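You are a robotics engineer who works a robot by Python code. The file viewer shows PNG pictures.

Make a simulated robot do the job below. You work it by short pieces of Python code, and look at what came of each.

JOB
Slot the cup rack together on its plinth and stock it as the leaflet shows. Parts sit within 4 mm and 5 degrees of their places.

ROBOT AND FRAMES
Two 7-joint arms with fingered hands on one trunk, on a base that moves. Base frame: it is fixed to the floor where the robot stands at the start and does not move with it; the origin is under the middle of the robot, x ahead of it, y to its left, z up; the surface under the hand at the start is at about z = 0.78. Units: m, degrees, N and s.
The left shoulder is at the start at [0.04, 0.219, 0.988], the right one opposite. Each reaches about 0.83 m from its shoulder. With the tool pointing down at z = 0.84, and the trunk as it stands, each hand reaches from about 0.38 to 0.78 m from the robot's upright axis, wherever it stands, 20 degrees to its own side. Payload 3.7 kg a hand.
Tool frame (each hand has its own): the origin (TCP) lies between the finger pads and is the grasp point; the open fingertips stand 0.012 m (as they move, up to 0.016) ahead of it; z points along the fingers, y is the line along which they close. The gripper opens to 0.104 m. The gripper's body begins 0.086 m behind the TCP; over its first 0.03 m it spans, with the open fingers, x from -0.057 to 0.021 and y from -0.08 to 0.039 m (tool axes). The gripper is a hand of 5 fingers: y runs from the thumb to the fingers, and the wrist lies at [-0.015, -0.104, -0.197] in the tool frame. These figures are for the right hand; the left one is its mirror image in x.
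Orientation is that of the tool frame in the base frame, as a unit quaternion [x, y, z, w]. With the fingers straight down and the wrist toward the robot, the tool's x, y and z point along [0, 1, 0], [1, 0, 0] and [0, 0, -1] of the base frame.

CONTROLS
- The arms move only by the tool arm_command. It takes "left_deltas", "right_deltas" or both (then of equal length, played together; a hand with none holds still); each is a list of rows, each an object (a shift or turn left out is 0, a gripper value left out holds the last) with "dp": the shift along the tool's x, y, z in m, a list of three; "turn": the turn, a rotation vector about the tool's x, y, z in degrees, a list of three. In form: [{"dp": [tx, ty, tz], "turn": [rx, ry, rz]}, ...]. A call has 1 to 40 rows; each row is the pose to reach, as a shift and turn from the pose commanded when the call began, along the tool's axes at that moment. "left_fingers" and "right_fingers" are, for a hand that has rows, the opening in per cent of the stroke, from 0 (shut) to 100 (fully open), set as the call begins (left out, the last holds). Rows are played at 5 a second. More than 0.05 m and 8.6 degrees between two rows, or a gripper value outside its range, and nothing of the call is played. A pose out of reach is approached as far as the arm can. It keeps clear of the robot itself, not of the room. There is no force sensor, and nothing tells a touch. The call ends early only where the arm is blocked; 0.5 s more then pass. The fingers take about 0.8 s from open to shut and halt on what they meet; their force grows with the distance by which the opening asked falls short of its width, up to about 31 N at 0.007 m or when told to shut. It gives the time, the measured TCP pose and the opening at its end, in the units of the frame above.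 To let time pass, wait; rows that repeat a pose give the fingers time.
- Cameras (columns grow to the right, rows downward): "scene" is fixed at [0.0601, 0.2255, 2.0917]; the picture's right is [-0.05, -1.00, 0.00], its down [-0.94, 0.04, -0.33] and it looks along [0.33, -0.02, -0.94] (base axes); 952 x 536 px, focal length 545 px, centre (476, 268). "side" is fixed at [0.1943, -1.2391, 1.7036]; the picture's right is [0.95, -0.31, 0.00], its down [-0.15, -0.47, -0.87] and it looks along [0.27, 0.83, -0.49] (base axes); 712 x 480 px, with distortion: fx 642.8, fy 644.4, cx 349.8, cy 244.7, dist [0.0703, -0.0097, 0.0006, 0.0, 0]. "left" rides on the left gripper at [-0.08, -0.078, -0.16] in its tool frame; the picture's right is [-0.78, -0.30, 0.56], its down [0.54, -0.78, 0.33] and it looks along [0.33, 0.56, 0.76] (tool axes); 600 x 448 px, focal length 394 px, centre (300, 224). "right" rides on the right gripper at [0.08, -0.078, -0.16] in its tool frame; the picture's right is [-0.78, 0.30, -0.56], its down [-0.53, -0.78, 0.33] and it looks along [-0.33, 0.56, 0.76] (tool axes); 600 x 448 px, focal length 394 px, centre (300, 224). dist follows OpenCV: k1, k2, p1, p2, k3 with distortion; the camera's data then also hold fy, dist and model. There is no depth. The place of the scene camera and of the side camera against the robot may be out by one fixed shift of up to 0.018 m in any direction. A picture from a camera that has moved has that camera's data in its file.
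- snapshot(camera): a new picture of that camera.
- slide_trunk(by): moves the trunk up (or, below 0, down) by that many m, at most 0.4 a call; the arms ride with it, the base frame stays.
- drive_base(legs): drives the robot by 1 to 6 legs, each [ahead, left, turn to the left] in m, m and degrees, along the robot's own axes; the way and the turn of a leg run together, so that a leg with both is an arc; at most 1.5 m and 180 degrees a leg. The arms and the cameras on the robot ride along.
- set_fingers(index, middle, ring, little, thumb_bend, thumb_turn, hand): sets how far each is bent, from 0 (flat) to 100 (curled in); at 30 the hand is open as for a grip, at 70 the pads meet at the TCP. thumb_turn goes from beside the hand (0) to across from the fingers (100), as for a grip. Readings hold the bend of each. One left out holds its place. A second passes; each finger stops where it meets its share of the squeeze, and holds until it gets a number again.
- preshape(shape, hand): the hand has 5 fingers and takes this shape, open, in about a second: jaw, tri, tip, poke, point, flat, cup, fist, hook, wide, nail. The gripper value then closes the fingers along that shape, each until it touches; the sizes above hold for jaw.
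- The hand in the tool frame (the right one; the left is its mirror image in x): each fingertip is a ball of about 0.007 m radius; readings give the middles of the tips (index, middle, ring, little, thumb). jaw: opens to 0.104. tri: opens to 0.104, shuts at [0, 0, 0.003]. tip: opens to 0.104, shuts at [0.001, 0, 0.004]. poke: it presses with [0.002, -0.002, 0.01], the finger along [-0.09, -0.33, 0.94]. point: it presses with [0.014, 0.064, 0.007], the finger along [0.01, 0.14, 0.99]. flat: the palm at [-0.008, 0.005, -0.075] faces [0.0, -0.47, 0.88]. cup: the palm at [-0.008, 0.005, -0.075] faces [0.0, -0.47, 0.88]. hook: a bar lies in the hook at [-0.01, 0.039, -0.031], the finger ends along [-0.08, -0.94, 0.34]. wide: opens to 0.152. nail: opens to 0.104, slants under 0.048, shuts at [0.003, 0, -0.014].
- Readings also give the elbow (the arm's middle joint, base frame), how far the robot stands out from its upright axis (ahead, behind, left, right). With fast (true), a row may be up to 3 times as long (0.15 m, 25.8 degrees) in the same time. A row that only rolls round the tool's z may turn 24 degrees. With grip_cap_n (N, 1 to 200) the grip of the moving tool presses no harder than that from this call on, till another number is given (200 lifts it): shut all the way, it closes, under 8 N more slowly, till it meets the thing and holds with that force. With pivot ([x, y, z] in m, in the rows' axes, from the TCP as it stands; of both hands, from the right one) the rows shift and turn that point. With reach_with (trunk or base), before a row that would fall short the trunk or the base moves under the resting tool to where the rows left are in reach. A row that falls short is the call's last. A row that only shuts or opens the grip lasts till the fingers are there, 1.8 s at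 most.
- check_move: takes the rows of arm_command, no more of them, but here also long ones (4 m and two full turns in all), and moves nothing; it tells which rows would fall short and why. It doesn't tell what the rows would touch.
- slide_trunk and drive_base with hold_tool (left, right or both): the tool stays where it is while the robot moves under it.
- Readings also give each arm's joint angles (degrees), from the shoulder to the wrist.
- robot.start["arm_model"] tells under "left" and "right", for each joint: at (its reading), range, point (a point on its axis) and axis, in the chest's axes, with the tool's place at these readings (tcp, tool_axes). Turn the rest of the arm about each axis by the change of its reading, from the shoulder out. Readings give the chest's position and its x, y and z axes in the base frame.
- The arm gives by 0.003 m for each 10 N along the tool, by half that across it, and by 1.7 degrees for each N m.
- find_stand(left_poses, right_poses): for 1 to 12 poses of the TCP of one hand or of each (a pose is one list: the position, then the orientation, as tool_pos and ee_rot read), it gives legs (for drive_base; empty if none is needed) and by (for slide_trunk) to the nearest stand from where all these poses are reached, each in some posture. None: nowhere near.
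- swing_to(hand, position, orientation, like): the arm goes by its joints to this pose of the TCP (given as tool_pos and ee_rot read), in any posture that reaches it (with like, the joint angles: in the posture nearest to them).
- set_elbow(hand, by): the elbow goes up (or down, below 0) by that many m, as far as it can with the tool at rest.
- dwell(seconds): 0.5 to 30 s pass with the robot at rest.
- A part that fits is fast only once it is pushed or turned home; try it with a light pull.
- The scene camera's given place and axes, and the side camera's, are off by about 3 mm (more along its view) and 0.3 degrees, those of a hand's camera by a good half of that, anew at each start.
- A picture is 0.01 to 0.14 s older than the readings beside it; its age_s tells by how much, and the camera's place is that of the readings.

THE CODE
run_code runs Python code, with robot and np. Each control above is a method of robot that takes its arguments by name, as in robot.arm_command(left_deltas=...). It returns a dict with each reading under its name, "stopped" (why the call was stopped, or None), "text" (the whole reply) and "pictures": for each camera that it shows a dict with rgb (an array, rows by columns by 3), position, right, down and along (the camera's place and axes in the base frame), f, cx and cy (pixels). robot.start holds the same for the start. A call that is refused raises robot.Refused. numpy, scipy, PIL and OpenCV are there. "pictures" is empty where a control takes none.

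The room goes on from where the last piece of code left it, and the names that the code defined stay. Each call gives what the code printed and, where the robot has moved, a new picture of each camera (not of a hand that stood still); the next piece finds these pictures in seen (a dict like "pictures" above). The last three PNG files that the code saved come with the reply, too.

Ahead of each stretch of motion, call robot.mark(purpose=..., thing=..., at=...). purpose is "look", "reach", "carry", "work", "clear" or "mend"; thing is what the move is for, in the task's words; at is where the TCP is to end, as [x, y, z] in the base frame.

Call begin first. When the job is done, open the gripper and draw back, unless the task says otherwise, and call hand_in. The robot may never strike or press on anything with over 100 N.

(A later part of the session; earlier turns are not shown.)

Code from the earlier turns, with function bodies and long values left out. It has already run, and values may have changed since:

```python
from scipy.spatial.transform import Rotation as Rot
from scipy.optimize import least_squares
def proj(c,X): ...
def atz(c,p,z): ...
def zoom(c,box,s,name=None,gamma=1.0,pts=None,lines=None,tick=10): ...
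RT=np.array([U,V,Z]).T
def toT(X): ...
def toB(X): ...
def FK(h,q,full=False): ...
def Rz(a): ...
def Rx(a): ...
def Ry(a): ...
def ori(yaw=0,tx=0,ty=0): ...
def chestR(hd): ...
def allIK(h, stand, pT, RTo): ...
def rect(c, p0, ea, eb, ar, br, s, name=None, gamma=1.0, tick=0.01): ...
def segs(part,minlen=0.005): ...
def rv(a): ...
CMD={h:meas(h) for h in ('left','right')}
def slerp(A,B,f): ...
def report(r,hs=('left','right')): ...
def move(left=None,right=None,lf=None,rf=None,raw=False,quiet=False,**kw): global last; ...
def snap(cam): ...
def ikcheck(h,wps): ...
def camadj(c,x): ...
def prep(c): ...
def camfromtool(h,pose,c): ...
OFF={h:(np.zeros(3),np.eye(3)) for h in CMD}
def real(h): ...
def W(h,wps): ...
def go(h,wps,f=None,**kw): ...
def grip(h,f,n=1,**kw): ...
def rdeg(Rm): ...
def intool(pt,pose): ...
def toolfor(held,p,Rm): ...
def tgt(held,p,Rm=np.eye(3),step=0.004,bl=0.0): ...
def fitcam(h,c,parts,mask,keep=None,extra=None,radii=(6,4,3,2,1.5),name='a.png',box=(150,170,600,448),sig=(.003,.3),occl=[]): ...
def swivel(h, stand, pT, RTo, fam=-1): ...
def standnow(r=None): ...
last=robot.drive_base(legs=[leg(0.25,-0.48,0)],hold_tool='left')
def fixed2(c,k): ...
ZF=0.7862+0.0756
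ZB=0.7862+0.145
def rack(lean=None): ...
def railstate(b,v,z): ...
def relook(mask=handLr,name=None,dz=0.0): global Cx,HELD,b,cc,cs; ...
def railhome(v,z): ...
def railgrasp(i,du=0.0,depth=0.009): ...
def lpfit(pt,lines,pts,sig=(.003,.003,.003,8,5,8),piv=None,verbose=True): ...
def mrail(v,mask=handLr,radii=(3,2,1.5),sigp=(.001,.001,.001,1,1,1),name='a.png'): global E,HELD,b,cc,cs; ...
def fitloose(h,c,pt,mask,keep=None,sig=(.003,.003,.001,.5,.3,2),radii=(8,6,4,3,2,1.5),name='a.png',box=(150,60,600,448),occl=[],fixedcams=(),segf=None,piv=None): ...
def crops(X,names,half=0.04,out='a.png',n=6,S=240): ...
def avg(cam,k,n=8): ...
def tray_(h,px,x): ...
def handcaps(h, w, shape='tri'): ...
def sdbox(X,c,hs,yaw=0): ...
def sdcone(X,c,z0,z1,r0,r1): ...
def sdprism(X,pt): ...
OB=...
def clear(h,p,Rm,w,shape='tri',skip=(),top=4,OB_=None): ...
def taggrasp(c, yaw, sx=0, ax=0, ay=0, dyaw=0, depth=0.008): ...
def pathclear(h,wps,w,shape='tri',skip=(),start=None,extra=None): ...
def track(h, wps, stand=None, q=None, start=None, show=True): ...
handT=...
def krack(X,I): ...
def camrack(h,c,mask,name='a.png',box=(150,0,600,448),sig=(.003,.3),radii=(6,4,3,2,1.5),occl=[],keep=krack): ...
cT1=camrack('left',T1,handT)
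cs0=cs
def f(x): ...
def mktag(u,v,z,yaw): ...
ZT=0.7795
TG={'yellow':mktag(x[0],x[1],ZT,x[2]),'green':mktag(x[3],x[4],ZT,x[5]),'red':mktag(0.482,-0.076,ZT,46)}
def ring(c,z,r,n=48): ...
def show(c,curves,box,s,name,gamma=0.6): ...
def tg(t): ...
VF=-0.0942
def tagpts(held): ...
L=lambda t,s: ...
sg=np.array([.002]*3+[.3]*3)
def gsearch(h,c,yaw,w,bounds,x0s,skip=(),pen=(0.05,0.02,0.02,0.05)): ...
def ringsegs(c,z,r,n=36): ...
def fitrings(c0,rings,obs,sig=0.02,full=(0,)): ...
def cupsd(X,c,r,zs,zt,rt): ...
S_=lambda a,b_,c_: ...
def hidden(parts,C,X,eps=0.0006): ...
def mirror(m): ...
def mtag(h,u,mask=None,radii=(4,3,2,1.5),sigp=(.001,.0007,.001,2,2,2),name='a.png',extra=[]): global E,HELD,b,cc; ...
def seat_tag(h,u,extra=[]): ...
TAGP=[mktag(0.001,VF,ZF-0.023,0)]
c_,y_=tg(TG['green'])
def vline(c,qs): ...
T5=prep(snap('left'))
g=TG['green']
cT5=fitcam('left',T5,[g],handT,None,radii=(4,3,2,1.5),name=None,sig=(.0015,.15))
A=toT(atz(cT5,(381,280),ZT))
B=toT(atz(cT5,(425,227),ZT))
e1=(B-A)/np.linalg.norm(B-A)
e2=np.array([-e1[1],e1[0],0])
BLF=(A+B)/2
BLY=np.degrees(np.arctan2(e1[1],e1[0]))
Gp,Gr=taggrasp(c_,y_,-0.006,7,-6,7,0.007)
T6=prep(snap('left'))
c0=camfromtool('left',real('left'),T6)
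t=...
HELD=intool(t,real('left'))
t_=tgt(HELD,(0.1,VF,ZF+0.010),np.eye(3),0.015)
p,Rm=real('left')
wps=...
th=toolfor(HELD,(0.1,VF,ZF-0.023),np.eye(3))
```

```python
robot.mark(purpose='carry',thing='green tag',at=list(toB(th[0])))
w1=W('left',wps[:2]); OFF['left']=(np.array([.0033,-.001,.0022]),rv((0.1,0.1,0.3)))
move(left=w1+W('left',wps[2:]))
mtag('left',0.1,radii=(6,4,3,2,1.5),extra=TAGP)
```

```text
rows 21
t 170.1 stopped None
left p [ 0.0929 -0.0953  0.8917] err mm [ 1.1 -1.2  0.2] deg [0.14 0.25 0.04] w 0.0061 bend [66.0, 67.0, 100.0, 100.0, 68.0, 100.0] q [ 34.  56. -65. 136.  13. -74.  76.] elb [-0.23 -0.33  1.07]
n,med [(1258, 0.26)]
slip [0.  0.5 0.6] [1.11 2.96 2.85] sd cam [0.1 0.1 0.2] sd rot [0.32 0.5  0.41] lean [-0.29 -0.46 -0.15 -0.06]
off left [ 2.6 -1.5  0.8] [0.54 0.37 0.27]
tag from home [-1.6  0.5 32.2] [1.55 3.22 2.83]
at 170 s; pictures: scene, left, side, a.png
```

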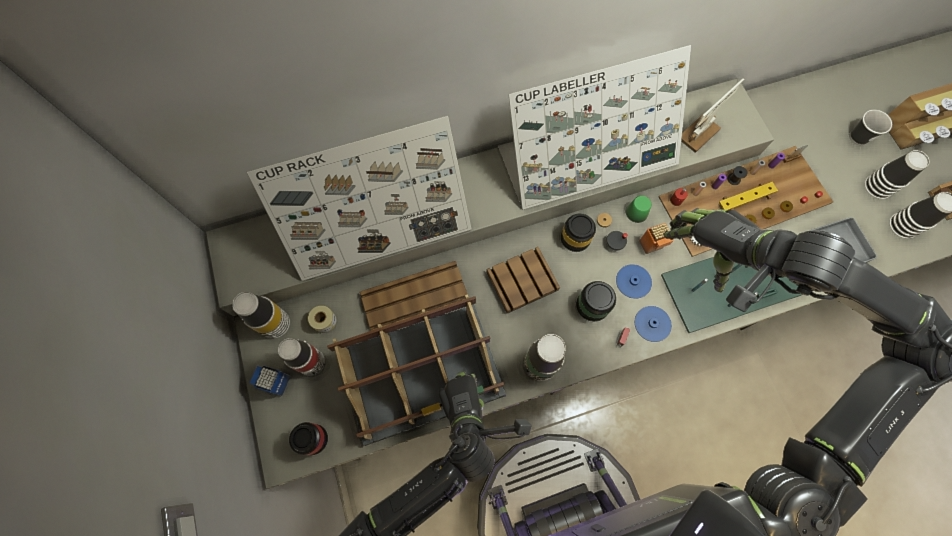

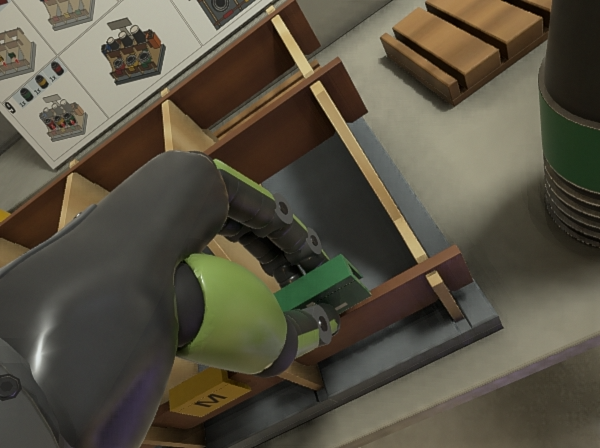

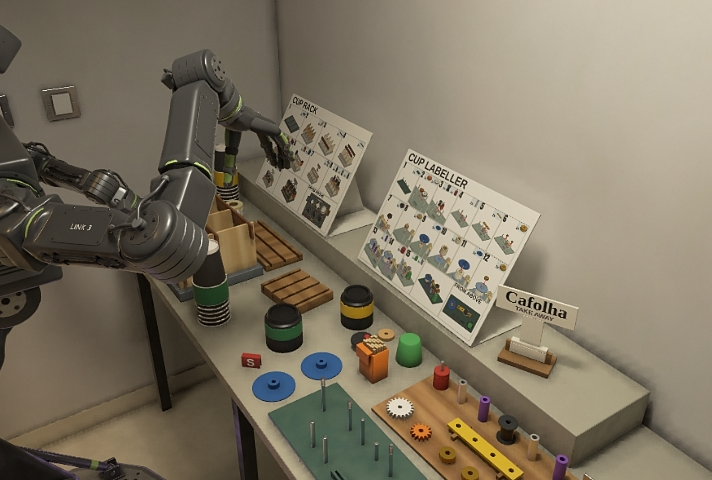

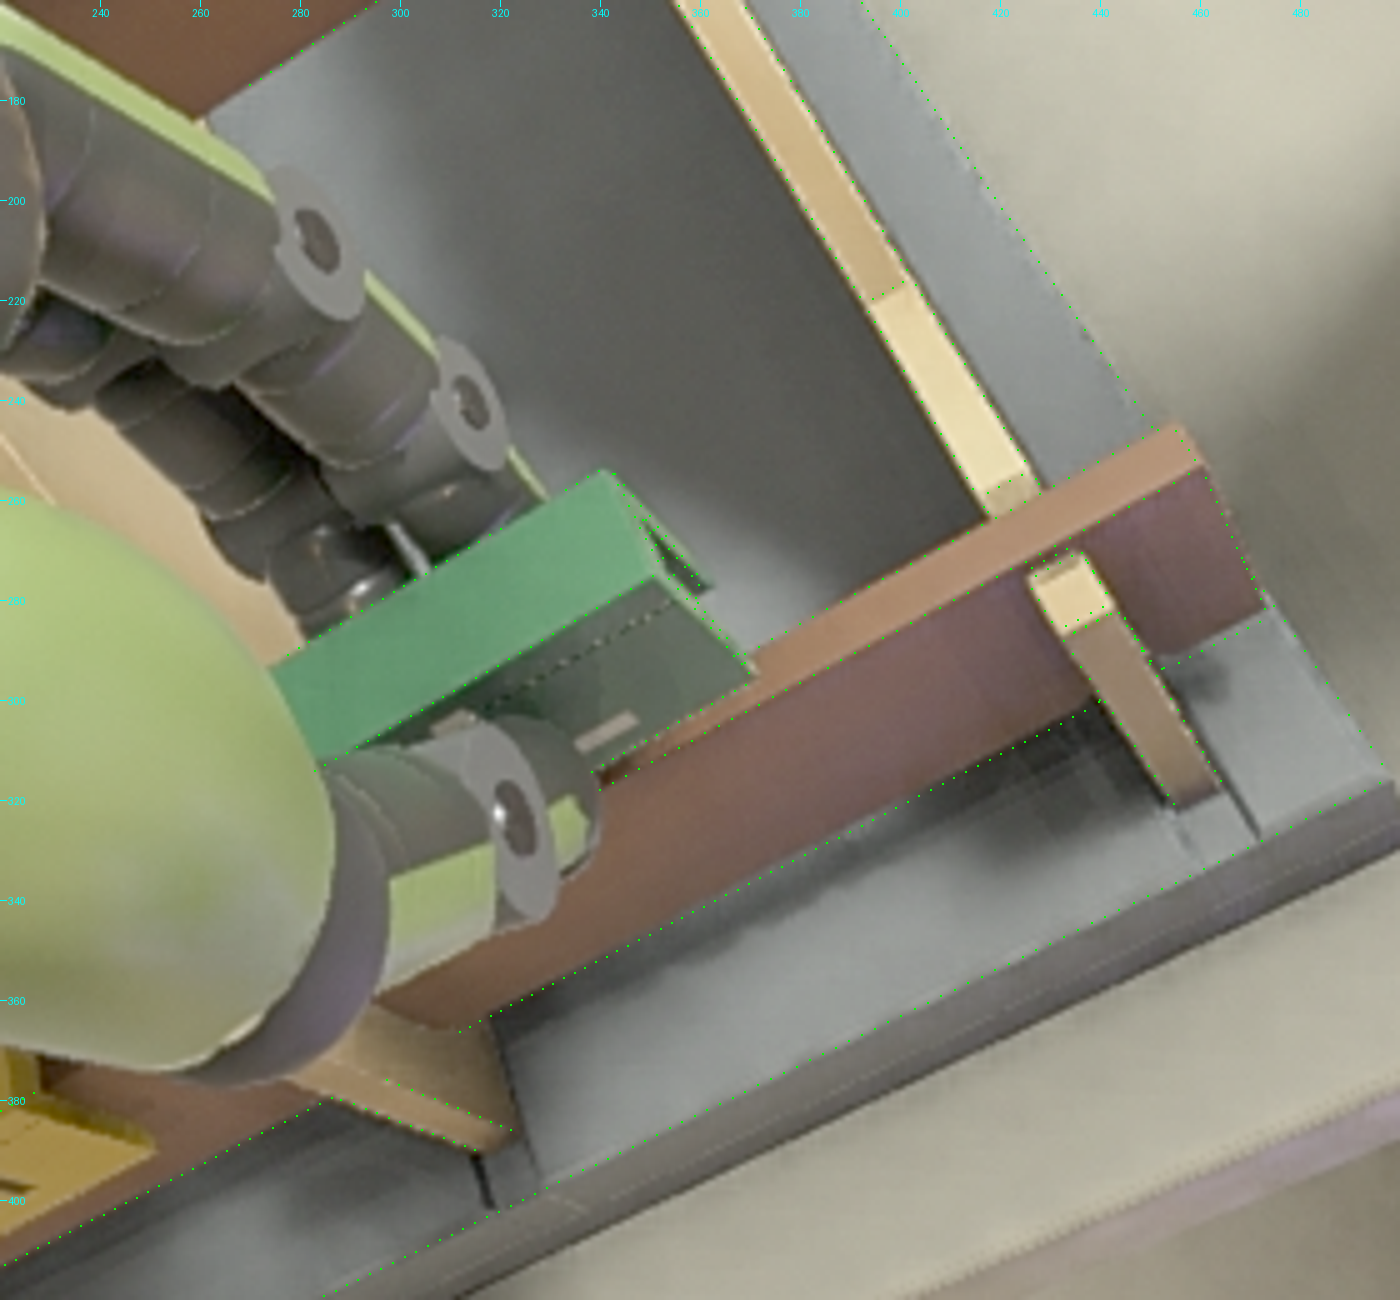

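```python
seat_tag('left',0.1,extra=TAGP)
```

```text
rows 5
t 171.4 stopped None
left p [ 0.0936 -0.0936  0.8749] err mm [1.4 0.1 0.9] deg [0.22 0.18 0.24] w 0.006 bend [66.0, 67.0, 100.0, 100.0, 68.0, 100.0] q [ 32.  58. -64. 133.  15. -65.  76.] elb [-0.23 -0.34  1.07]
n,med [(1280, 0.29)]
slip [-0.3 -0.4  0.1] [-1.36  3.32  3.34] sd cam [0.2 0.1 0.1] sd rot [0.37 0.44 0.37] lean [-0.29 -0.36 -0.16 -0.04]
off left [ 2.3 -1.1  2.8] [0.17 0.2  0.34]
tag from home [-1.5 -0.5 17.2] [-1.74  3.16  3.4 ]
rows 4
t 172.6 stopped None
left p [ 0.0941 -0.0938  0.8577] err mm [ 0.5 -0.1  1.4] deg [0.39 0.14 0.18] w 0.0059 bend [66.0, 68.0, 100.0, 100.0, 68.0, 100.0] q [ 31.  57. -66. 131.  12. -63.  77.] elb [-0.23 -0.34  1.07]
n,med [(1257, 0.23)]
slip [ 0.7 -0.3  0.3] [ 0.98 -1.9  -2.21] sd cam [0.1 0.1 0.1] sd rot [0.31 0.55 0.43] lean [-0.29 -0.36 -0.07  0.18]
off left [ 2.1 -1.6  4.8] [0.22 0.24 0.33]
tag from home [ 1.  -1.   1.7] [-0.69  1.31  1.19]
at 173 s; pictures: scene, left, side, a.png
```

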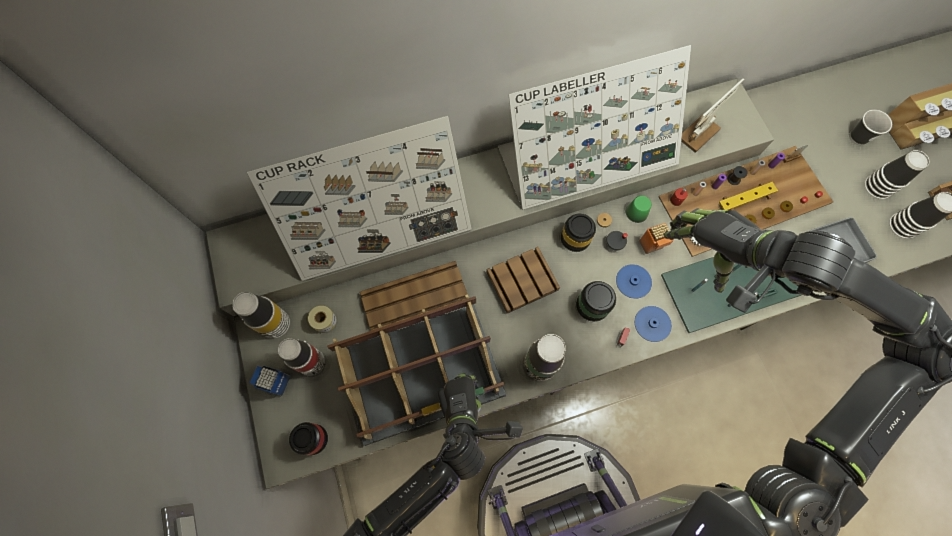

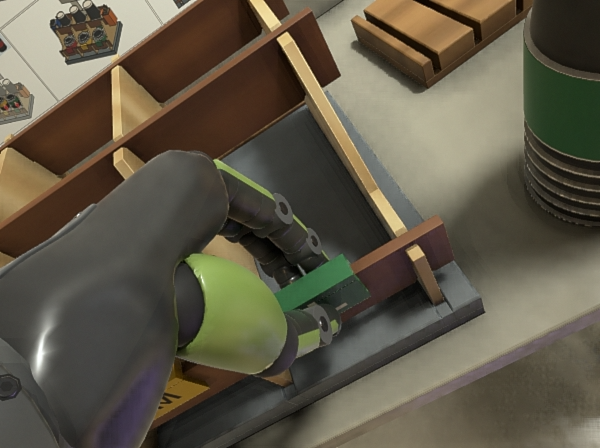

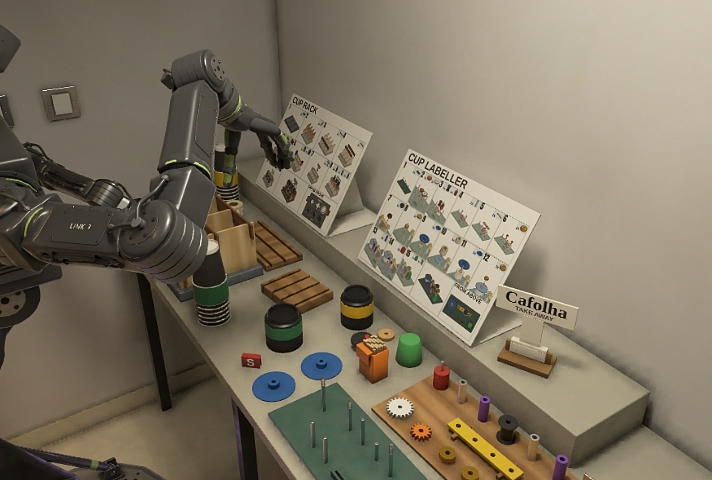

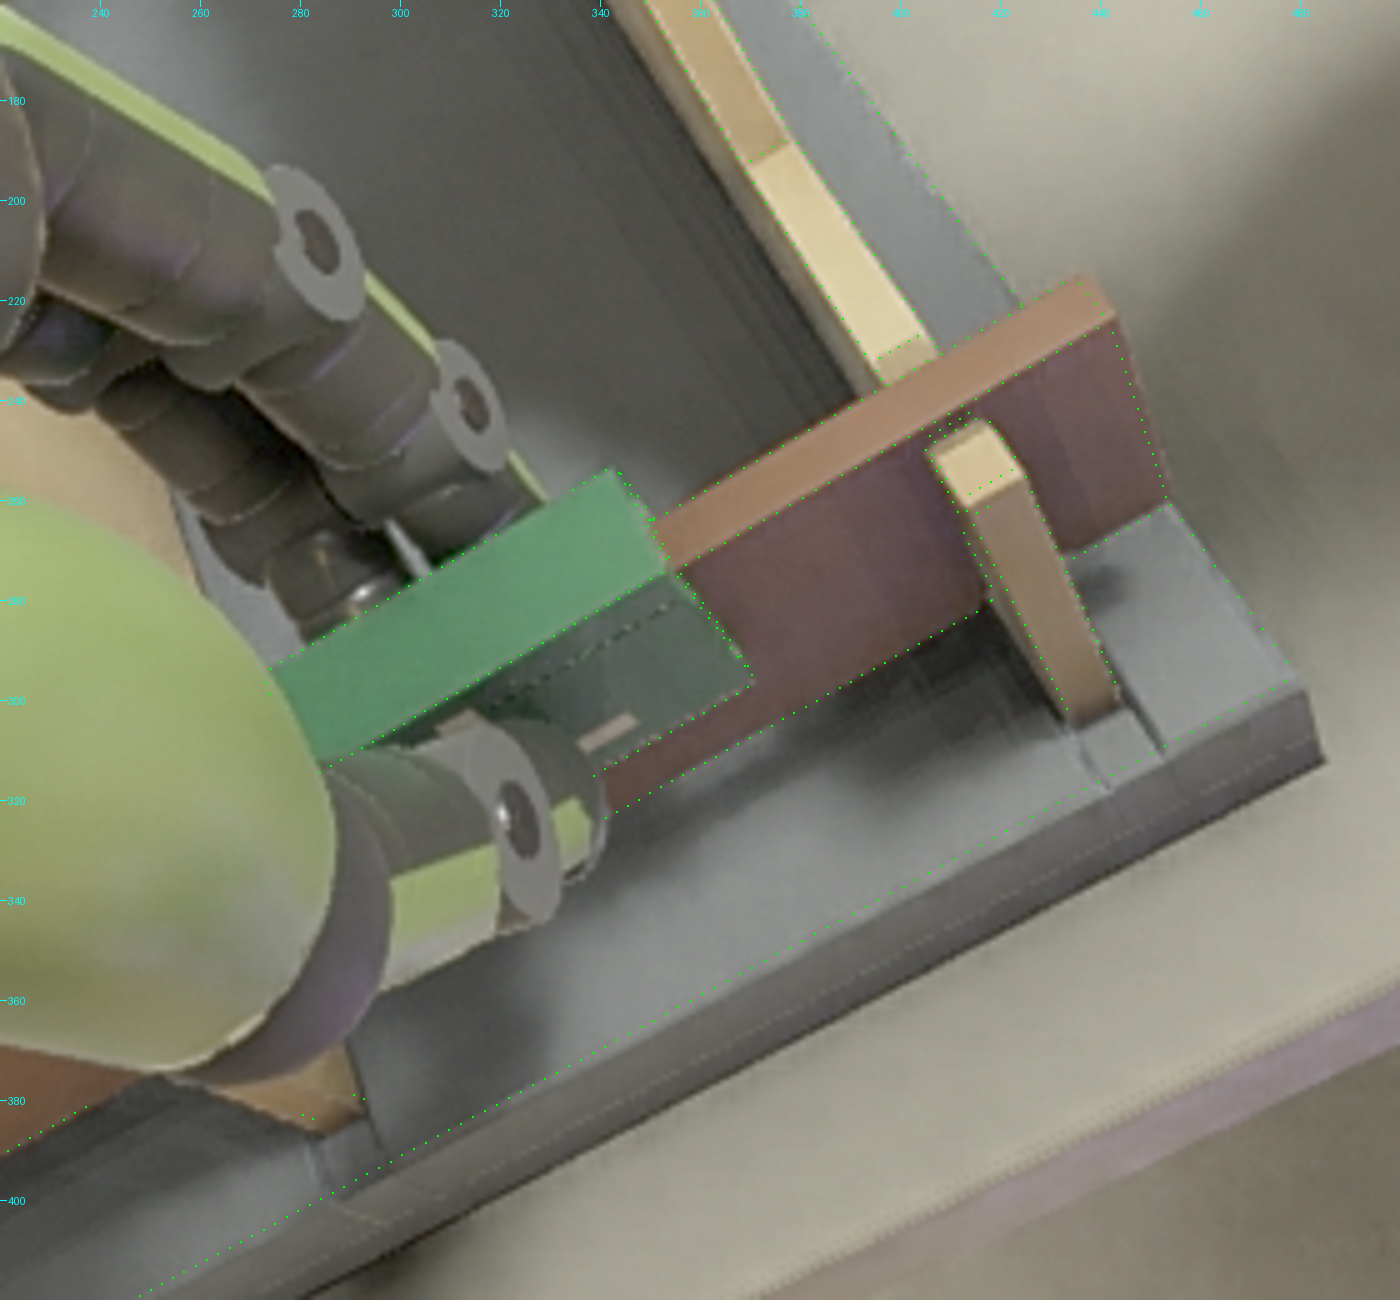

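```python
TAGP.append(mktag(0.1005,VF,ZF-0.023,0)); LEAN=np.zeros(4)
OB['grnlid']=lambda X:sdcone(X,(0.451,0.023),0.78,0.867,0.042,0.041)
OB['disc']=lambda X:np.minimum(sdcone(X,(0.563,-0.069),0.78,0.787,0.045,0.045),sdcone(X,(0.563,-0.069),0.78,0.80,0.013,0.013))
c_,y_=tg(TG['red']); st=(*standnow()[0],standnow()[1],last['chest position'][2]-0.987); print(st)
for ax,ay in ((0,0),(0,8),(0,14),(5,10),(5,16),(0,20)):
    Gp,Gr=taggrasp(c_,y_,0,ax,ay,0,0.007); Pp,Pr=taggrasp(np.array([-0.1,VF,ZF+0.005]),0,0,ax,ay,0,0.007)
    print(ax,ay,clear('right',Gp,Gr,0.021,top=2),clear('right',Pp,Pr,0.021,top=2))
    for nm,(p_,R_) in (('pick',(Gp,Gr)),('place',(Pp,Pr))):
        sol=allIK('right',st,p_,R_)
        for fam in (-1,1):
            o=[s for s in sol if np.sign(s[1][5])==fam]
            print('   ',nm,fam,(round(o[0][0]),np.round(o[0][1]),np.round(o[0][2],2)) if o else None)
```

```text
(np.float64(0.2452545782660084), np.float64(-0.47978678570635575), np.float64(-0.15000000000000213), 0.2349)
0 0 [(9.3, 'table', 'i3'), (12.4, 'grnlid', 'palm')] [(7.3, 'rack', 'i3'), (36.8, 'tags', 'l1')]
    pick -1 (36, array([  1.,  38., -12., 108.,  54., -65., -28.]), array([ 0.66, -0.42,  0.97]))
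    pick 1 (5, array([   9.,  -12.,   30.,  108., -159.,  100.,  109.]), array([ 0.41, -0.37,  0.92]))
    place -1 None
    place 1 None
0 8 [(7.8, 'table', 'm3'), (10.8, 'grnlid', 'm1')] [(7.3, 'rack', 'i3'), (29.5, 'tags', 'l1')]
    pick -1 (41, array([ 29.,  62., -57., 103.,  79., -39., -18.]), array([ 0.74, -0.35,  1.08]))
    pick 1 (10, array([  88.,   59., -135.,  103.,  -78.,    9.,  162.]), array([ 0.73, -0.27,  1.2 ]))
    place -1 None
    place 1 None
0 14 [(6.8, 'table', 'm3'), (9.0, 'grnlid', 'm1')] [(7.3, 'rack', 'i3'), (24.5, 'tags', 'l1')]
    pick -1 (46, array([ 37.,  63., -66.,  98.,  93., -38., -25.]), array([ 0.74, -0.34,  1.1 ]))
    pick 1 (23, array([  80.,   61., -124.,   98.,  -56.,   18.,  140.]), array([ 0.74, -0.28,  1.18]))
    place -1 None
    place 1 None
5 10 [(7.9, 'table', 't3'), (12.5, 'grnlid', 'm1')] [(7.2, 'rack', 't3'), (27.9, 'tags', 'l1')]
    pick -1 (43, array([  1.,  34.,  -5., 101.,  67., -69., -37.]), array([ 0.64, -0.41,  0.96]))
    pick 1 (10, array([  88.,   60., -137.,  101.,  -16.,    7.,   99.]), array([ 0.73, -0.27,  1.2 ]))
    place -1 None
    place 1 None
5 16 [(8.0, 'table', 'm3'), (10.7, 'grnlid', 'm1')] [(7.2, 'rack', 't3'), (23.1, 'tags', 'l1')]
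    pick -1 (48, array([ 36.,  64., -67.,  96., 106., -34., -37.]), array([ 0.74, -0.34,  1.1 ]))
    pick 1 (41, array([  63.,   65., -103.,   96.,  -53.,   22.,  131.]), array([ 0.75, -0.31,  1.15]))
    place -1 None
    place 1 None
0 20 [(5.8, 'table', 'm3'), (7.4, 'grnlid', 'm1')] [(6.3, 'rack', 'l1'), (20.3, 'tags', 'l1')]
    pick -1 (51, array([ 38.,  61., -66.,  93., 104., -42., -32.]), array([ 0.74, -0.33,  1.09]))
    pick 1 (25, array([ 41.,  62., -70.,  93., -74.,  40., 147.]), array([ 0.74, -0.33,  1.1 ]))
    place -1 None
    place 1 None
at 173 s; pictures: none, as the robot has not moved
```

```python
cT6=camadj(camfromtool('left',(np.array([-0.3333,0.0221,0.7975])+np.array([.0022,-.0039,.003]),Gr),T6),np.zeros(6)) if False else None
zoom(T6,(210,50,410,260),6,'a.png',0.55)
cd=avg('side','sd',6); cs=avg('scene','sc',4)
zoom(cd,(345,325,400,390),16,'b.png',0.8,tick=5)
rect(cT5,BLF+[0,0,0.075],e1,e2,(-0.035,0.035),(-0.01,0.065),12,'c.png',0.6,tick=0.005)
```

```text
at 173 s; pictures: a.png, b.png, c.png
```

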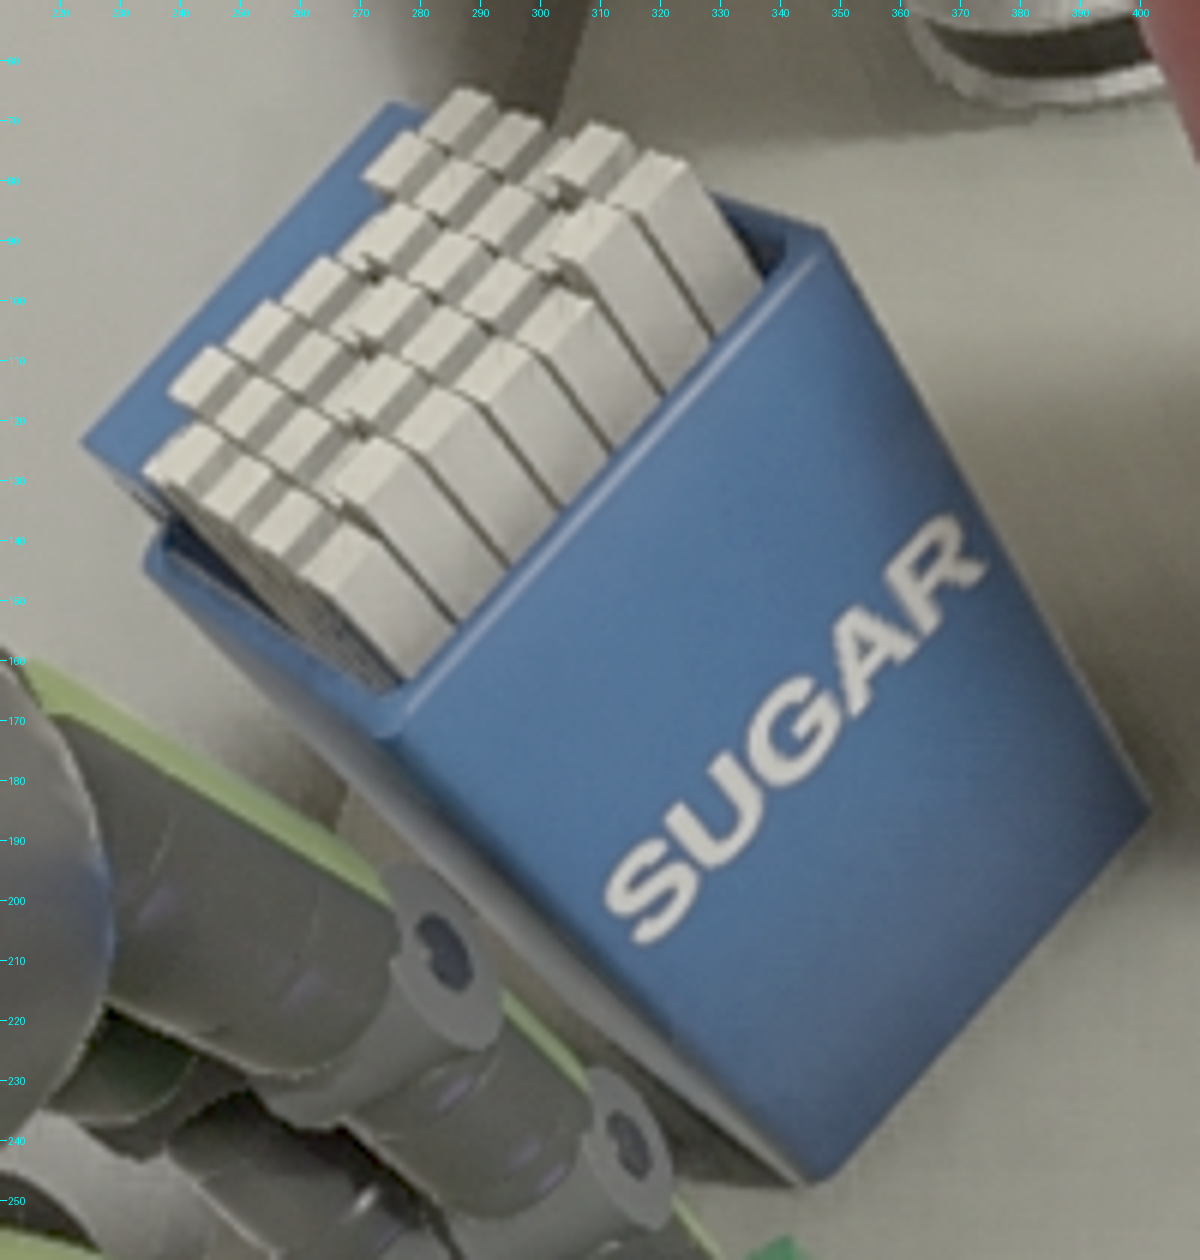

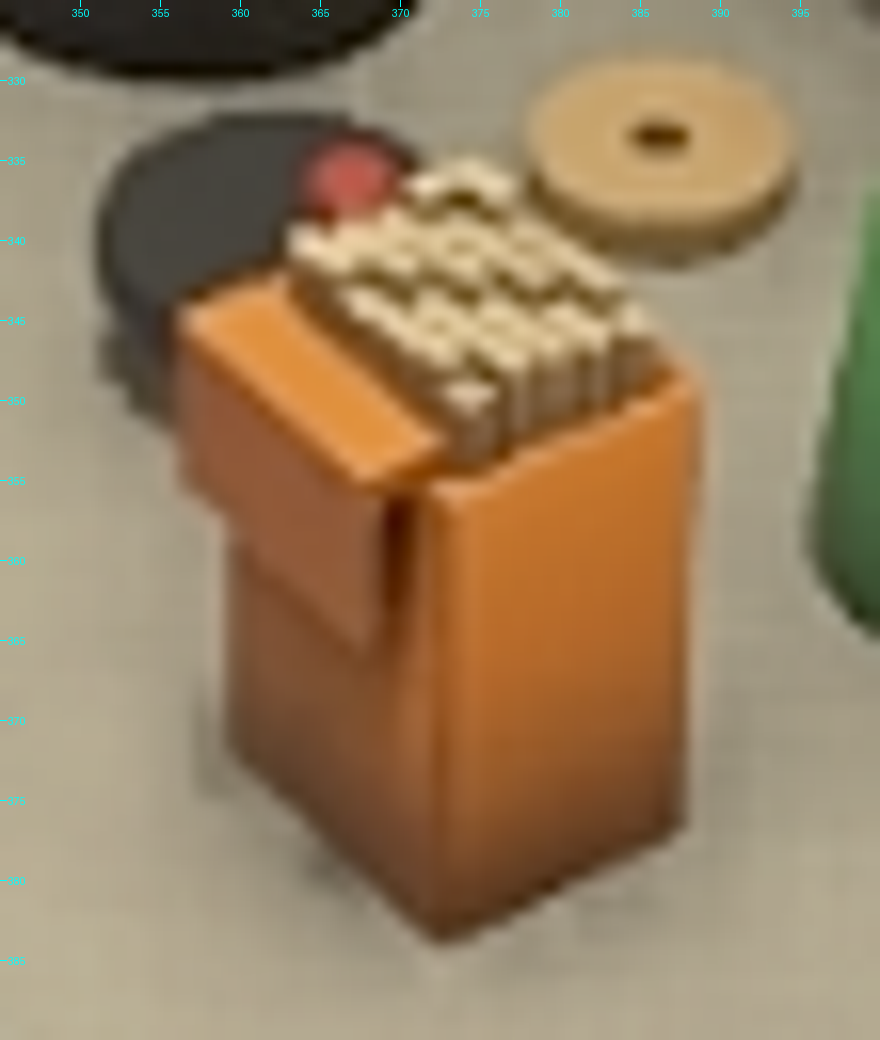

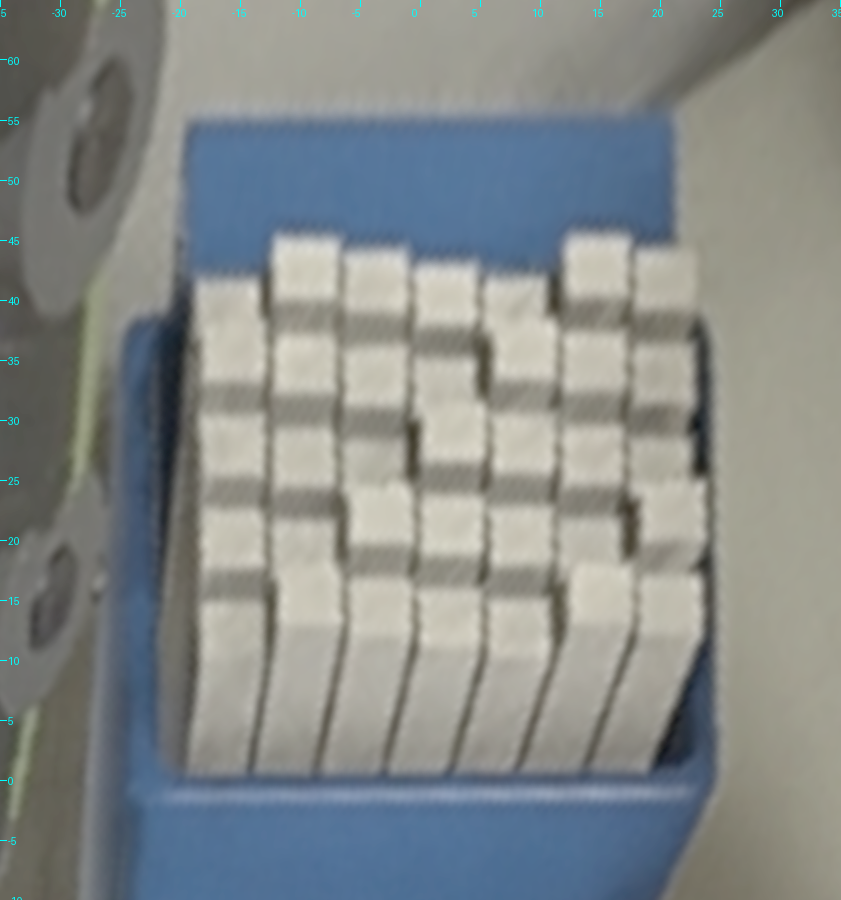

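```python
c6=camfromtool('left',(np.array([-0.3310,0.0183,0.8005]),taggrasp(*tg(TG['green']),-0.006,7,-6,7,0.007)[1]),T6)
# local: x width, y toward hook (0 = back face), z up
def cadpts(d):
    Wd,D,H,Wh,Yh,Hh,Zl=d
    return dict(fbl=(-Wd/2,-D,0),fbr=(Wd/2,-D,0),ftl=(-Wd/2,-D,H),ftr=(Wd/2,-D,H),btl=(-Wd/2,0,H),btr=(Wd/2,0,H),bbl=(-Wd/2,0,0),bbr=(Wd/2,0,0),htl=(-Wh/2,Yh,Hh),htr=(Wh/2,Yh,Hh),hbl=(-Wh/2,Yh,Zl),hbr=(Wh/2,Yh,Zl))
o5=dict(fbl=(381,280.5),fbr=(425.3,227.3),ftl=(334.5,234.5),ftr=(388.3,166.5),btl=(294.5,204.3),htl=(285.7,188),htr=(324.3,141.5))
o6=dict(fbl=(346,248.7),fbr=(402.3,185),ftl=(274.5,174),ftr=(348,87.7),btl=(233,144),htl=(223,123.5),htr=(275,66.7))
oD=dict(bbl=(372.8,384.5),fbl=(388.2,376.8),bbr=(358.8,371.7),btl=(373,356.3),ftl=(389.2,349),htl=(368,355.3),htr=(356,345.3),hbl=(368,366),hbr=(356.3,355.5))
def f(x):
    P=cadpts(x[6:13]); out=[]; cB=camadj(c6,x[13:19]*sg)
    for c,ob,(u,v,a) in ((cT5,o5,x[:3]),(cB,o6,x[:3]),(cd,oD,x[3:6])):
        for k,q in ob.items(): out.append((proj(c,toB(np.array([u,v,ZT])+Rz(a)@np.array(P[k])))-q)/0.5)
    return np.r_[np.concatenate(out),x[13:19]]
s=least_squares(f,np.r_[-0.345,0.1,53.4,0.65,0.115,182,.049,.04,.075,.04,.01,.079,.052,np.zeros(6)],x_scale=[1e-3,1e-3,1]*2+[1e-3]*7+[1]*6); print(np.round(s.x,4)); print(np.round(s.fun*.5,1)); XC=s.x
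```

```text
[ -0.3449   0.0988  53.9631   0.6577   0.0996 181.5395   0.049    0.0398   0.0744   0.0394   0.0105   0.0798   0.052   -0.4254   0.1555   0.7759   0.4191
  -0.7122  -0.2654]
[ 0.9 -0.2  0.3 -0.7 -0.7 -0.7  0.2  1.  -0.2  0.4 -0.3  0.2  0.  -0.1  0.3  0.2  0.4 -0.9 -0.8 -0.9  0.7  1.1 -0.3 -0.   0.2  0.3 -0.3  0.1  0.1  0.1 -0.4
  0.2  0.1  0.1  0.5  0.1 -0.5  0.  -0.1 -0.3  0.4 -0.2 -0.2 -0.2  0.   0.2 -0.2  0.1  0.4  0.2 -0.4 -0.1]
at 173 s; pictures: none, as the robot has not moved
```

```python
CB=np.array([(-.040,0),(0,0),(0,.0745),(-.040,.0745)]); CH=np.array([(-.002,.0745),(0.0072,.075),(0.0072,.055),(0.009,.052),(0.0103,.052),(0.0103,.0798),(-.002,.0798)]); CS=np.array([(-.037,.0745),(-.004,.0745),(-.004,.092),(-.037,.092)])
def cadsub(q): return [dict(poly=CB,t=.049,R=q['R'],p=q['p']),dict(poly=CH,t=.040,R=q['R'],p=q['p']),dict(poly=CS,t=.039,R=q['R'],p=q['p'])]
def cadsegs(q): return np.concatenate([segs(s_) for s_ in cadsub(q)[:2]])
def mkcad(u,v,z,yaw): return dict(R=Rz(yaw),p=np.array([u,v,z]),sub=cadsub)
CAD={'blue':mkcad(XC[0],XC[1],ZT,XC[2]),'orange':mkcad(XC[3],XC[4],ZT,XC[5])}
CADH={'blue':mkcad(-0.1536,0.0471,ZB-0.075,-90),'orange':mkcad(0.1536,0.0471,ZB-0.075,90)}
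def cadsd(q): return lambda X:np.min([sdprism(X,s_) for s_ in cadsub(q)],0)
OB['blue']=cadsd(CAD['blue']); OB['orange']=cadsd(CAD['orange'])
def cadgrasp(q,kind,sx=0,ax=0,ay=0,z=0.066):
    # kind: yaw of the tool in the caddy's frame (0: fingers on the hook)
    c=np.array([0,-0.015 if kind%180==0 else -0.02,z])+Rz(kind)@np.array([sx,0,0])
    return q['p']+q['R']@c,q['R']@Rz(kind)@Rx(ax)@Ry(ay)@ori(0)
xy=fitrings((-0.305,0.225),[[0.975,.025],[0.85,.038],[0.7805,.038]],[(cs0,0,np.array([(232.5,304),(240,292.7),(252,293),(238,313.5)])),(cT1,0,np.array([(67,82),(53,108),(44,141)])),(cT5,1,np.array([(362,65),(375,68.5),(390,66.5),(404,61)])),(cT5,2,np.array([(388,115),(402,120.5),(414,120)])),(cs0,2,np.array([(290,322),(287,331),(277,338)]))],sig=[.02,.003,.02,.003,.001,.003])
for kind in (0,-90,90):
    res=[]
    for sx in (-0.006,0,0.006):
        for ax in (-8,0,8):
            for ay in range(-40,41,8):
                a=clear('left',*cadgrasp(CAD['blue'],kind,sx,ax,ay),0.062,skip=('blue',),top=2); b_=clear('left',*cadgrasp(CADH['blue'],kind,sx,ax,ay),0.060,skip=('blue',),top=2)
                res.append((min(a[0][0],b_[0][0]),sx,ax,ay,a,b_))
    res.sort(key=lambda r:-r[0]); print(kind); [print(r) for r in res[:4]]
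```

```text
[-0.3058  0.2353  0.9684  0.0262  0.8407  0.0402  0.7799  0.0391] res [-1.6 -0.4  0.5 -1.   2.7 -4.6  2.1 -0.2  0.6  0.3 -0.6  0.5  0.5 -0.  -0.5 -0.8 -1.3]
0
(8.4, -0.006, 8, 0, [(15.2, 'wall', 'm1'), (25.5, 'redcup', 't1')], [(8.4, 'rack', 'i3'), (29.6, 'redcup', 't1')])
(8.4, 0, 8, 0, [(18.6, 'wall', 'm1'), (19.5, 'redcup', 't1')], [(8.4, 'rack', 'i3'), (34.8, 'redcup', 't1')])
(8.4, 0.006, 8, 0, [(13.6, 'redcup', 't1'), (22.1, 'wall', 'm1')], [(8.4, 'rack', 'i3'), (40.1, 'redcup', 't1')])
(8.2, -0.006, 0, 8, [(13.8, 'wall', 'm1'), (20.4, 'redcup', 'wrist')], [(8.2, 'rack', 'i3'), (34.1, 'redcup', 't2')])
-90
(-1.7, 0, 8, 24, [(0.4, 'redcup', 'i1'), (20.1, 'wall', 'wrist')], [(-1.7, 'rack', 'm3'), (14.6, 'redcup', 't1')])
(-1.7, 0.006, 8, 16, [(-1.1, 'redcup', 'i1'), (2.7, 'wall', 'wrist')], [(-1.7, 'rack', 'm3'), (16.0, 'redcup', 't1')])
(-2.2, 0, 8, 32, [(-2.2, 'redcup', 'i1'), (41.7, 'wall', 'wrist')], [(-1.2, 'rack', 'm3'), (8.3, 'redcup', 't1')])
(-2.7, 0, 8, 16, [(-2.2, 'wall', 'wrist'), (3.4, 'redcup', 'i1')], [(-2.7, 'rack', 'm3'), (21.2, 'redcup', 't1')])
90
(-3.9, -0.006, 0, 8, [(-0.3, 'redcup', 'wrist'), (19.0, 'yelcup', 'cam')], [(-3.9, 'rack', 'i2'), (25.3, 'redcup', 'm2')])
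(-4.5, -0.006, 0, 16, [(5.6, 'wall', 'cam'), (13.3, 'yelcup', 'wrist')], [(-4.5, 'rack', 'i2'), (25.4, 'redcup', 'm3')])
(-4.6, -0.006, -8, 0, [(-0.1, 'redcup', 'wrist'), (27.6, 'wall', 'cam')], [(-4.6, 'rack', 'i2'), (17.0, 'redcup', 'l1')])
(-4.6, 0, 0, 8, [(4.7, 'redcup', 'wrist'), (18.1, 'wall', 'cam')], [(-4.6, 'rack', 'i2'), (28.3, 'redcup', 'l1')])
at 173 s; pictures: none, as the robot has not moved
```

```python
OB['yelcup']=lambda X:cupsd(X,(-0.306,0.234),0.039,0.895,0.97,0.026)
def best(h,st,pose,umin=-0.33,fams=(-1,1),n=1):
    sol=allIK(h,st,*pose); out=[]
    for fam in fams:
        o=[s for s in sol if np.sign(s[1][5])==fam and s[2][0]>umin]
        out.append((round(o[0][0]),np.round(o[0][1]).astype(int).tolist(),np.round(o[0][2],2).tolist()) if o else None)
    return out
Bp=cadgrasp(CAD['blue'],0,0,4,4); Bh=cadgrasp(CADH['blue'],0,0,4,4)
Rp=taggrasp(np.array([-0.1,VF,ZF+0.005]),0,0,0,8,0,0.007)
for st in ((0.245,-0.48,0,0.235),(0.17,-0.48,0,0.235),(0.14,-0.48,0,0.235),(0.2,-0.48,12,0.235),(0.17,-0.46,8,0.235)):
    print(st); print('  L pick',best('left',st,Bp,fams=(-1,))); print('  L hang',best('left',st,Bh)); print('  R tag',best('right',st,Rp))
```

```text
(0.245, -0.48, 0, 0.235)
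  L pick [(51, [53, 51, -59, 53, 32, -59, 66], [-0.21, -0.26, 1.1])]
  L hang [(17, [61, 45, -39, 37, 95, -98, -105], [-0.19, -0.23, 1.12]), (32, [83, 49, -108, 37, -33, 83, 66], [-0.2, -0.22, 1.19])]
  R tag [None, None]
(0.17, -0.48, 0, 0.235)
  L pick [(46, [54, 51, -65, 67, 29, -69, 78], [-0.28, -0.26, 1.1])]
  L hang [(28, [57, 48, -49, 57, 105, -87, -91], [-0.27, -0.24, 1.11]), (41, [78, 53, -92, 57, -47, 74, 82], [-0.29, -0.24, 1.18])]
  R tag [None, None]
(0.14, -0.48, 0, 0.235)
  L pick [(43, [54, 50, -66, 70, 28, -72, 82], [-0.31, -0.26, 1.1])]
  L hang [(32, [58, 48, -52, 62, 106, -83, -86], [-0.3, -0.24, 1.11]), (46, [80, 52, -95, 62, -46, 69, 85], [-0.32, -0.23, 1.19])]
  R tag [(3, [52, -20, -87, 74, 14, -88, 93], [0.24, -0.21, 1.04]), (0, [54, -20, -89, 74, -164, 87, -85], [0.24, -0.2, 1.05])]
(0.2, -0.48, 12, 0.235)
  L pick [(42, [68, 31, -82, 44, 38, -58, 71], [-0.22, -0.26, 1.12])]
  L hang [(19, [74, 23, -62, 21, 105, -93, -109], [-0.19, -0.23, 1.15]), (20, [77, 24, -79, 22, -59, 90, 70], [-0.19, -0.23, 1.16])]
  R tag [(3, [52, -20, -81, 66, 11, -89, 95], [0.24, -0.2, 1.04]), (0, [55, -20, -85, 66, -164, 88, -81], [0.24, -0.18, 1.06])]
(0.17, -0.46, 8, 0.235)
  L pick [(48, [62, 43, -75, 64, 31, -67, 79], [-0.28, -0.26, 1.11])]
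  L hang [(29, [64, 40, -59, 54, 107, -86, -92], [-0.27, -0.24, 1.12]), (42, [84, 42, -102, 54, -41, 73, 79], [-0.28, -0.23, 1.19])]
  R tag [(5, [48, -18, -82, 75, 8, -93, 94], [0.23, -0.19, 1.03]), (0, [54, -18, -88, 75, -164, 92, -80], [0.23, -0.17, 1.05])]
at 173 s; pictures: none, as the robot has not moved
```

```python
import itertools,time
def IKs(h,st,pose,fam):
    o=swivel(h,st,pose[0],pose[1],fam); o=[s for s in o if s[2][0]>-0.33 and (s[2][2]>1.0 or s[2][1]<-0.22) and np.sign(s[1][5])==fam]
    if not o: return None
    s=max(o,key=lambda s:s[0]); return (round(s[0]),np.round(s[1]).astype(int).tolist(),np.round(s[2],2).tolist())
t0=time.time()
for st in ((0.245,-0.48,25,0.235),(0.245,-0.48,35,0.235),(0.2,-0.48,25,0.235),(0.15,-0.48,20,0.235),(0.15,-0.48,30,0.235),(0.08,-0.48,10,0.235),(0.08,-0.48,20,0.235)):
    print(st,best('right',st,Rp))
print(time.time()-t0)
```

```text
(0.245, -0.48, 25, 0.235) [(10, [63, -13, -89, 65, 25, -89, 109], [0.23, -0.15, 1.08]), (8, [76, -15, -107, 65, -135, 81, -60], [0.21, -0.13, 1.14])]
(0.245, -0.48, 35, 0.235) [(22, [65, -1, -90, 76, 29, -93, 117], [0.22, -0.1, 1.09]), (21, [71, -2, -98, 76, -143, 90, -58], [0.21, -0.09, 1.12])]
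(0.2, -0.48, 25, 0.235) [(18, [64, -5, -92, 79, 27, -93, 114], [0.22, -0.11, 1.08]), (17, [74, -6, -104, 79, -140, 87, -57], [0.21, -0.1, 1.13])]
(0.15, -0.48, 20, 0.235) [(16, [48, -3, -77, 88, 8, -99, 98], [0.23, -0.16, 1.01]), (20, [73, -3, -104, 88, -143, 88, -57], [0.21, -0.1, 1.13])]
(0.15, -0.48, 30, 0.235) [(13, [26, -4, -50, 96, -18, -102, 77], [0.21, -0.22, 0.94]), (14, [67, 9, -96, 96, -150, 97, -57], [0.2, -0.07, 1.1])]
(0.08, -0.48, 10, 0.235) [(18, [49, 0, -82, 96, 11, -97, 96], [0.23, -0.17, 1.02]), (18, [73, -1, -106, 96, -146, 87, -60], [0.21, -0.11, 1.12])]
(0.08, -0.48, 20, 0.235) [(15, [55, 11, -87, 104, 18, -100, 109], [0.22, -0.11, 1.04]), (12, [66, 10, -98, 104, -152, 95, -60], [0.21, -0.08, 1.09])]
4.104837656021118
at 173 s; pictures: none, as the robot has not moved
```

```python
def stnow(): s,hd=standnow(); return (s[0],s[1],hd,last['chest position'][2]-0.987)
def armT(h,q,st):
    su,sv,hd,dz=st; Rc=chestR(hd); pc=np.array([su,sv,0.987+dz]); p,Rm,pts,ax=FK(h,q,True); return Rc@p+pc,Rc@Rm,pts@Rc.T+pc
def armclear(h,q,st,skip=('table','wall')):
    p,Rm,J=armT(h,q,st); X=np.concatenate([np.linspace(J[1],J[3],8),np.linspace(J[3],J[5],8)]); r=np.r_[[.055]*8,np.linspace(.055,.042,8)]
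    return sorted([(round(float((f(X)-r).min())*1000),k) for k,f in OB.items() if k not in skip])[:2]
OB['leaflets']=lambda X:np.minimum(*[sdbox((X-[u,0.283,0.857])@Rx(-25),(0,0.004,0.14),(w,0.004,0.14)) for u,w in ((0.06,0.215),(0.60,0.215))])
OB['yellid']=lambda X:sdcone(X,(0.474,0.2),0.78,0.867,0.039,0.038)
c_,y_=tg(TG['red']); Gp,Gr=taggrasp(c_,y_,0,4,8,0,0.007); Hp=Gp+[0.004,-0.004,0.13]
st=stnow(); q0=np.array(last['right_joint angles'])
for m,q1,el in sorted(swivel('right',st,Hp,Gr,-1),key=lambda s:-s[0])[::6][:5]:
    tr=[armT('right',q0+(q1-q0)*t,st) for t in np.linspace(0,1,11)]
    print(round(m),np.round(q1),np.round(el,2),min(clear('right',p,Rm,0.104,top=1) for p,Rm,_ in tr)); print('   ',[tuple(np.round(p,2).tolist()) for p,_,_ in tr[::2]])
```

```text
27 [  9.  37.   3. 117.  68. -87. -21.] [ 0.66 -0.38  0.97] [(56.4, 'grnlid', 'm3')]
    [(0.51, -0.05, 1.23), (0.32, -0.1, 1.31), (0.34, -0.06, 1.45), (0.48, 0.09, 1.39), (0.53, 0.11, 1.12), (0.49, -0.08, 0.93)]
27 [ 17.  65. -24. 117.  83. -57. -13.] [ 0.75 -0.38  1.09] [(56.4, 'grnlid', 'm3')]
    [(0.51, -0.05, 1.23), (0.35, -0.1, 1.27), (0.35, -0.06, 1.38), (0.46, 0.07, 1.32), (0.51, 0.09, 1.1), (0.49, -0.08, 0.93)]
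27 [ 53.  77. -70. 117.  91. -40. -12.] [ 0.77 -0.36  1.17] [(56.4, 'grnlid', 'm3')]
    [(0.51, -0.05, 1.23), (0.37, -0.11, 1.25), (0.35, -0.07, 1.34), (0.43, 0.05, 1.3), (0.49, 0.08, 1.1), (0.49, -0.08, 0.93)]
27 [ 77.  77. -96. 117.  95. -35. -12.] [ 0.77 -0.35  1.2 ] [(56.4, 'grnlid', 'm3')]
    [(0.51, -0.05, 1.23), (0.37, -0.11, 1.24), (0.35, -0.08, 1.33), (0.41, 0.04, 1.29), (0.48, 0.07, 1.09), (0.49, -0.08, 0.93)]
18 [ 105.   74. -129.  117.  101.  -27.  -14.] [ 0.77 -0.34  1.24] [(56.4, 'grnlid', 'm3')]
    [(0.51, -0.05, 1.23), (0.37, -0.12, 1.24), (0.33, -0.09, 1.31), (0.39, 0.03, 1.28), (0.47, 0.06, 1.09), (0.49, -0.08, 0.93)]
at 173 s; pictures: none, as the robot has not moved
```

```python
for hd in (30,36):
    st2=(0.245,-0.48,hd,0.235)
    for ax,ay in ((0,0),(0,-8),(4,8)):
        G=taggrasp(c_,y_,0,ax,ay,0,0.007); Pp=taggrasp(np.array([-0.1,VF,ZF+0.005]),0,0,ax,ay,0,0.007)
        print(hd,ax,ay,'pick',best('right',st2,G)); print('      place',best('right',st2,Pp))
```

```text
30 0 0 pick [(23, [15, 100, -83, 121, -52, -18, 126], [0.69, -0.18, 1.26]), (23, [-26, 104, -49, 121, 119, 27, -39], [0.67, -0.14, 1.27])]
      place [(10, [71, -13, -98, 61, 41, -91, 111], [0.19, -0.13, 1.12]), (9, [75, -14, -105, 61, -132, 88, -66], [0.19, -0.13, 1.14])]
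30 0 -8 pick [(18, [5, 99, -75, 126, -39, -30, 109], [0.69, -0.17, 1.25]), (18, [-36, 105, -41, 126, 133, 37, -56], [0.66, -0.13, 1.27])]
      place [(3, [72, -20, -101, 50, 45, -92, 103], [0.17, -0.16, 1.13]), (2, [76, -21, -107, 50, -127, 90, -75], [0.16, -0.16, 1.15])]
30 4 8 pick [(29, [-33, 15, 46, 115, 69, -75, -47], [0.58, -0.42, 0.96]), (29, [-18, 102, -57, 115, 88, 26, -7], [0.68, -0.16, 1.27])]
      place [(15, [67, -8, -96, 71, 29, -91, 118], [0.22, -0.12, 1.1]), (13, [74, -10, -105, 71, -142, 87, -56], [0.21, -0.11, 1.13])]
36 0 0 pick [(22, [5, 104, -84, 122, -67, -29, 145], [0.66, -0.14, 1.28]), (22, [-35, 108, -53, 122, 112, 40, -27], [0.61, -0.09, 1.28])]
      place [(18, [67, -5, -91, 69, 34, -97, 111], [0.19, -0.11, 1.1]), (18, [73, -5, -99, 69, -137, 93, -64], [0.18, -0.1, 1.13])]
36 0 -8 pick [(18, [-2, 103, -79, 126, -52, -38, 126], [0.65, -0.13, 1.27]), (18, [-44, 109, -46, 126, 125, 49, -43], [0.61, -0.08, 1.28])]
      place [(12, [69, -11, -93, 59, 39, -99, 105], [0.17, -0.13, 1.11]), (12, [74, -11, -101, 59, -132, 95, -71], [0.16, -0.13, 1.13])]
36 4 8 pick [(26, [-40, 12, 52, 115, 73, -72, -49], [0.58, -0.42, 0.98]), (29, [-29, 106, -59, 115, 92, 40, -6], [0.63, -0.1, 1.28])]
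      place [(18, [62, -1, -89, 77, 22, -97, 116], [0.21, -0.11, 1.08]), (18, [71, -2, -100, 77, -146, 93, -56], [0.2, -0.09, 1.11])]
at 173 s; pictures: none, as the robot has not moved
```

```python
p,Rm=real('left'); PK=(np.array([-0.03,-0.15,1.04]),ori(15))
wps=[(p+[0,0,0.05],Rm,0.02,0.03),(PK[0],PK[1],0.04)]
pathclear('left',wps,0.062); track('left',wps); assert ikcheck('left',W('left',wps))
robot.mark(purpose='clear',thing='green tag',at=list(toB(PK[0])))
grip('left',40,1); go('left',wps,f=60)
c_,y_=tg(TG['red']); Gp,Gr=taggrasp(c_,y_,0,4,8,0,0.007); Hp=Gp+[0.004,-0.004,0.125]
robot.mark(purpose='reach',thing='red tag',at=list(toB(Gp)))
last=robot.preshape(shape='tri',hand='right')
def quatB(Rm): return list(Rot.from_matrix(RT@Rm).as_quat())
last=robot.swing_to(hand='right',position=list(toB(Hp)),orientation=quatB(Gr),like=[50,72,-68,117,91,-41,-12]); CMD['right']=(Hp,Gr); report(last)
```

```text
9 rows [(21.1, 'tags', 'r1', 0), (22.3, 'rack', 'r1', 0), (74.6, 'table', 't3', 0), (122.0, 'grncup', 'i2', 0), (256.3, 'redlid', 'm3', 8), (278.2, 'redcup', 'm2', 8)]
left q [ 52.  81. -46. 144.  57. -93.  80.] err 0.0589 margin 0 elbow [-0.28 -0.38  1.2 ] min u -0.283 min z 1.072
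left 9 left hand would fall short: row 5, 6, 7, 8, 9 (row 5: joint 4 at its end (1 is at the shoulder); short by 0.005 m and 1.0 degrees; the last pose is in reach with the trunk moved by -0.15 m; with reach_with the robot looks for a place from which the rows are in reach)
Traceback (most recent call last):
  File "code143", line 3, in <module>
    pathclear('left',wps,0.062); track('left',wps); assert ikcheck('left',W('left',wps))
                                                           ~~~~~~~^^^^^^^^^^^^^^^^^^^^^^
AssertionError
at 173 s; pictures: scene, side
```

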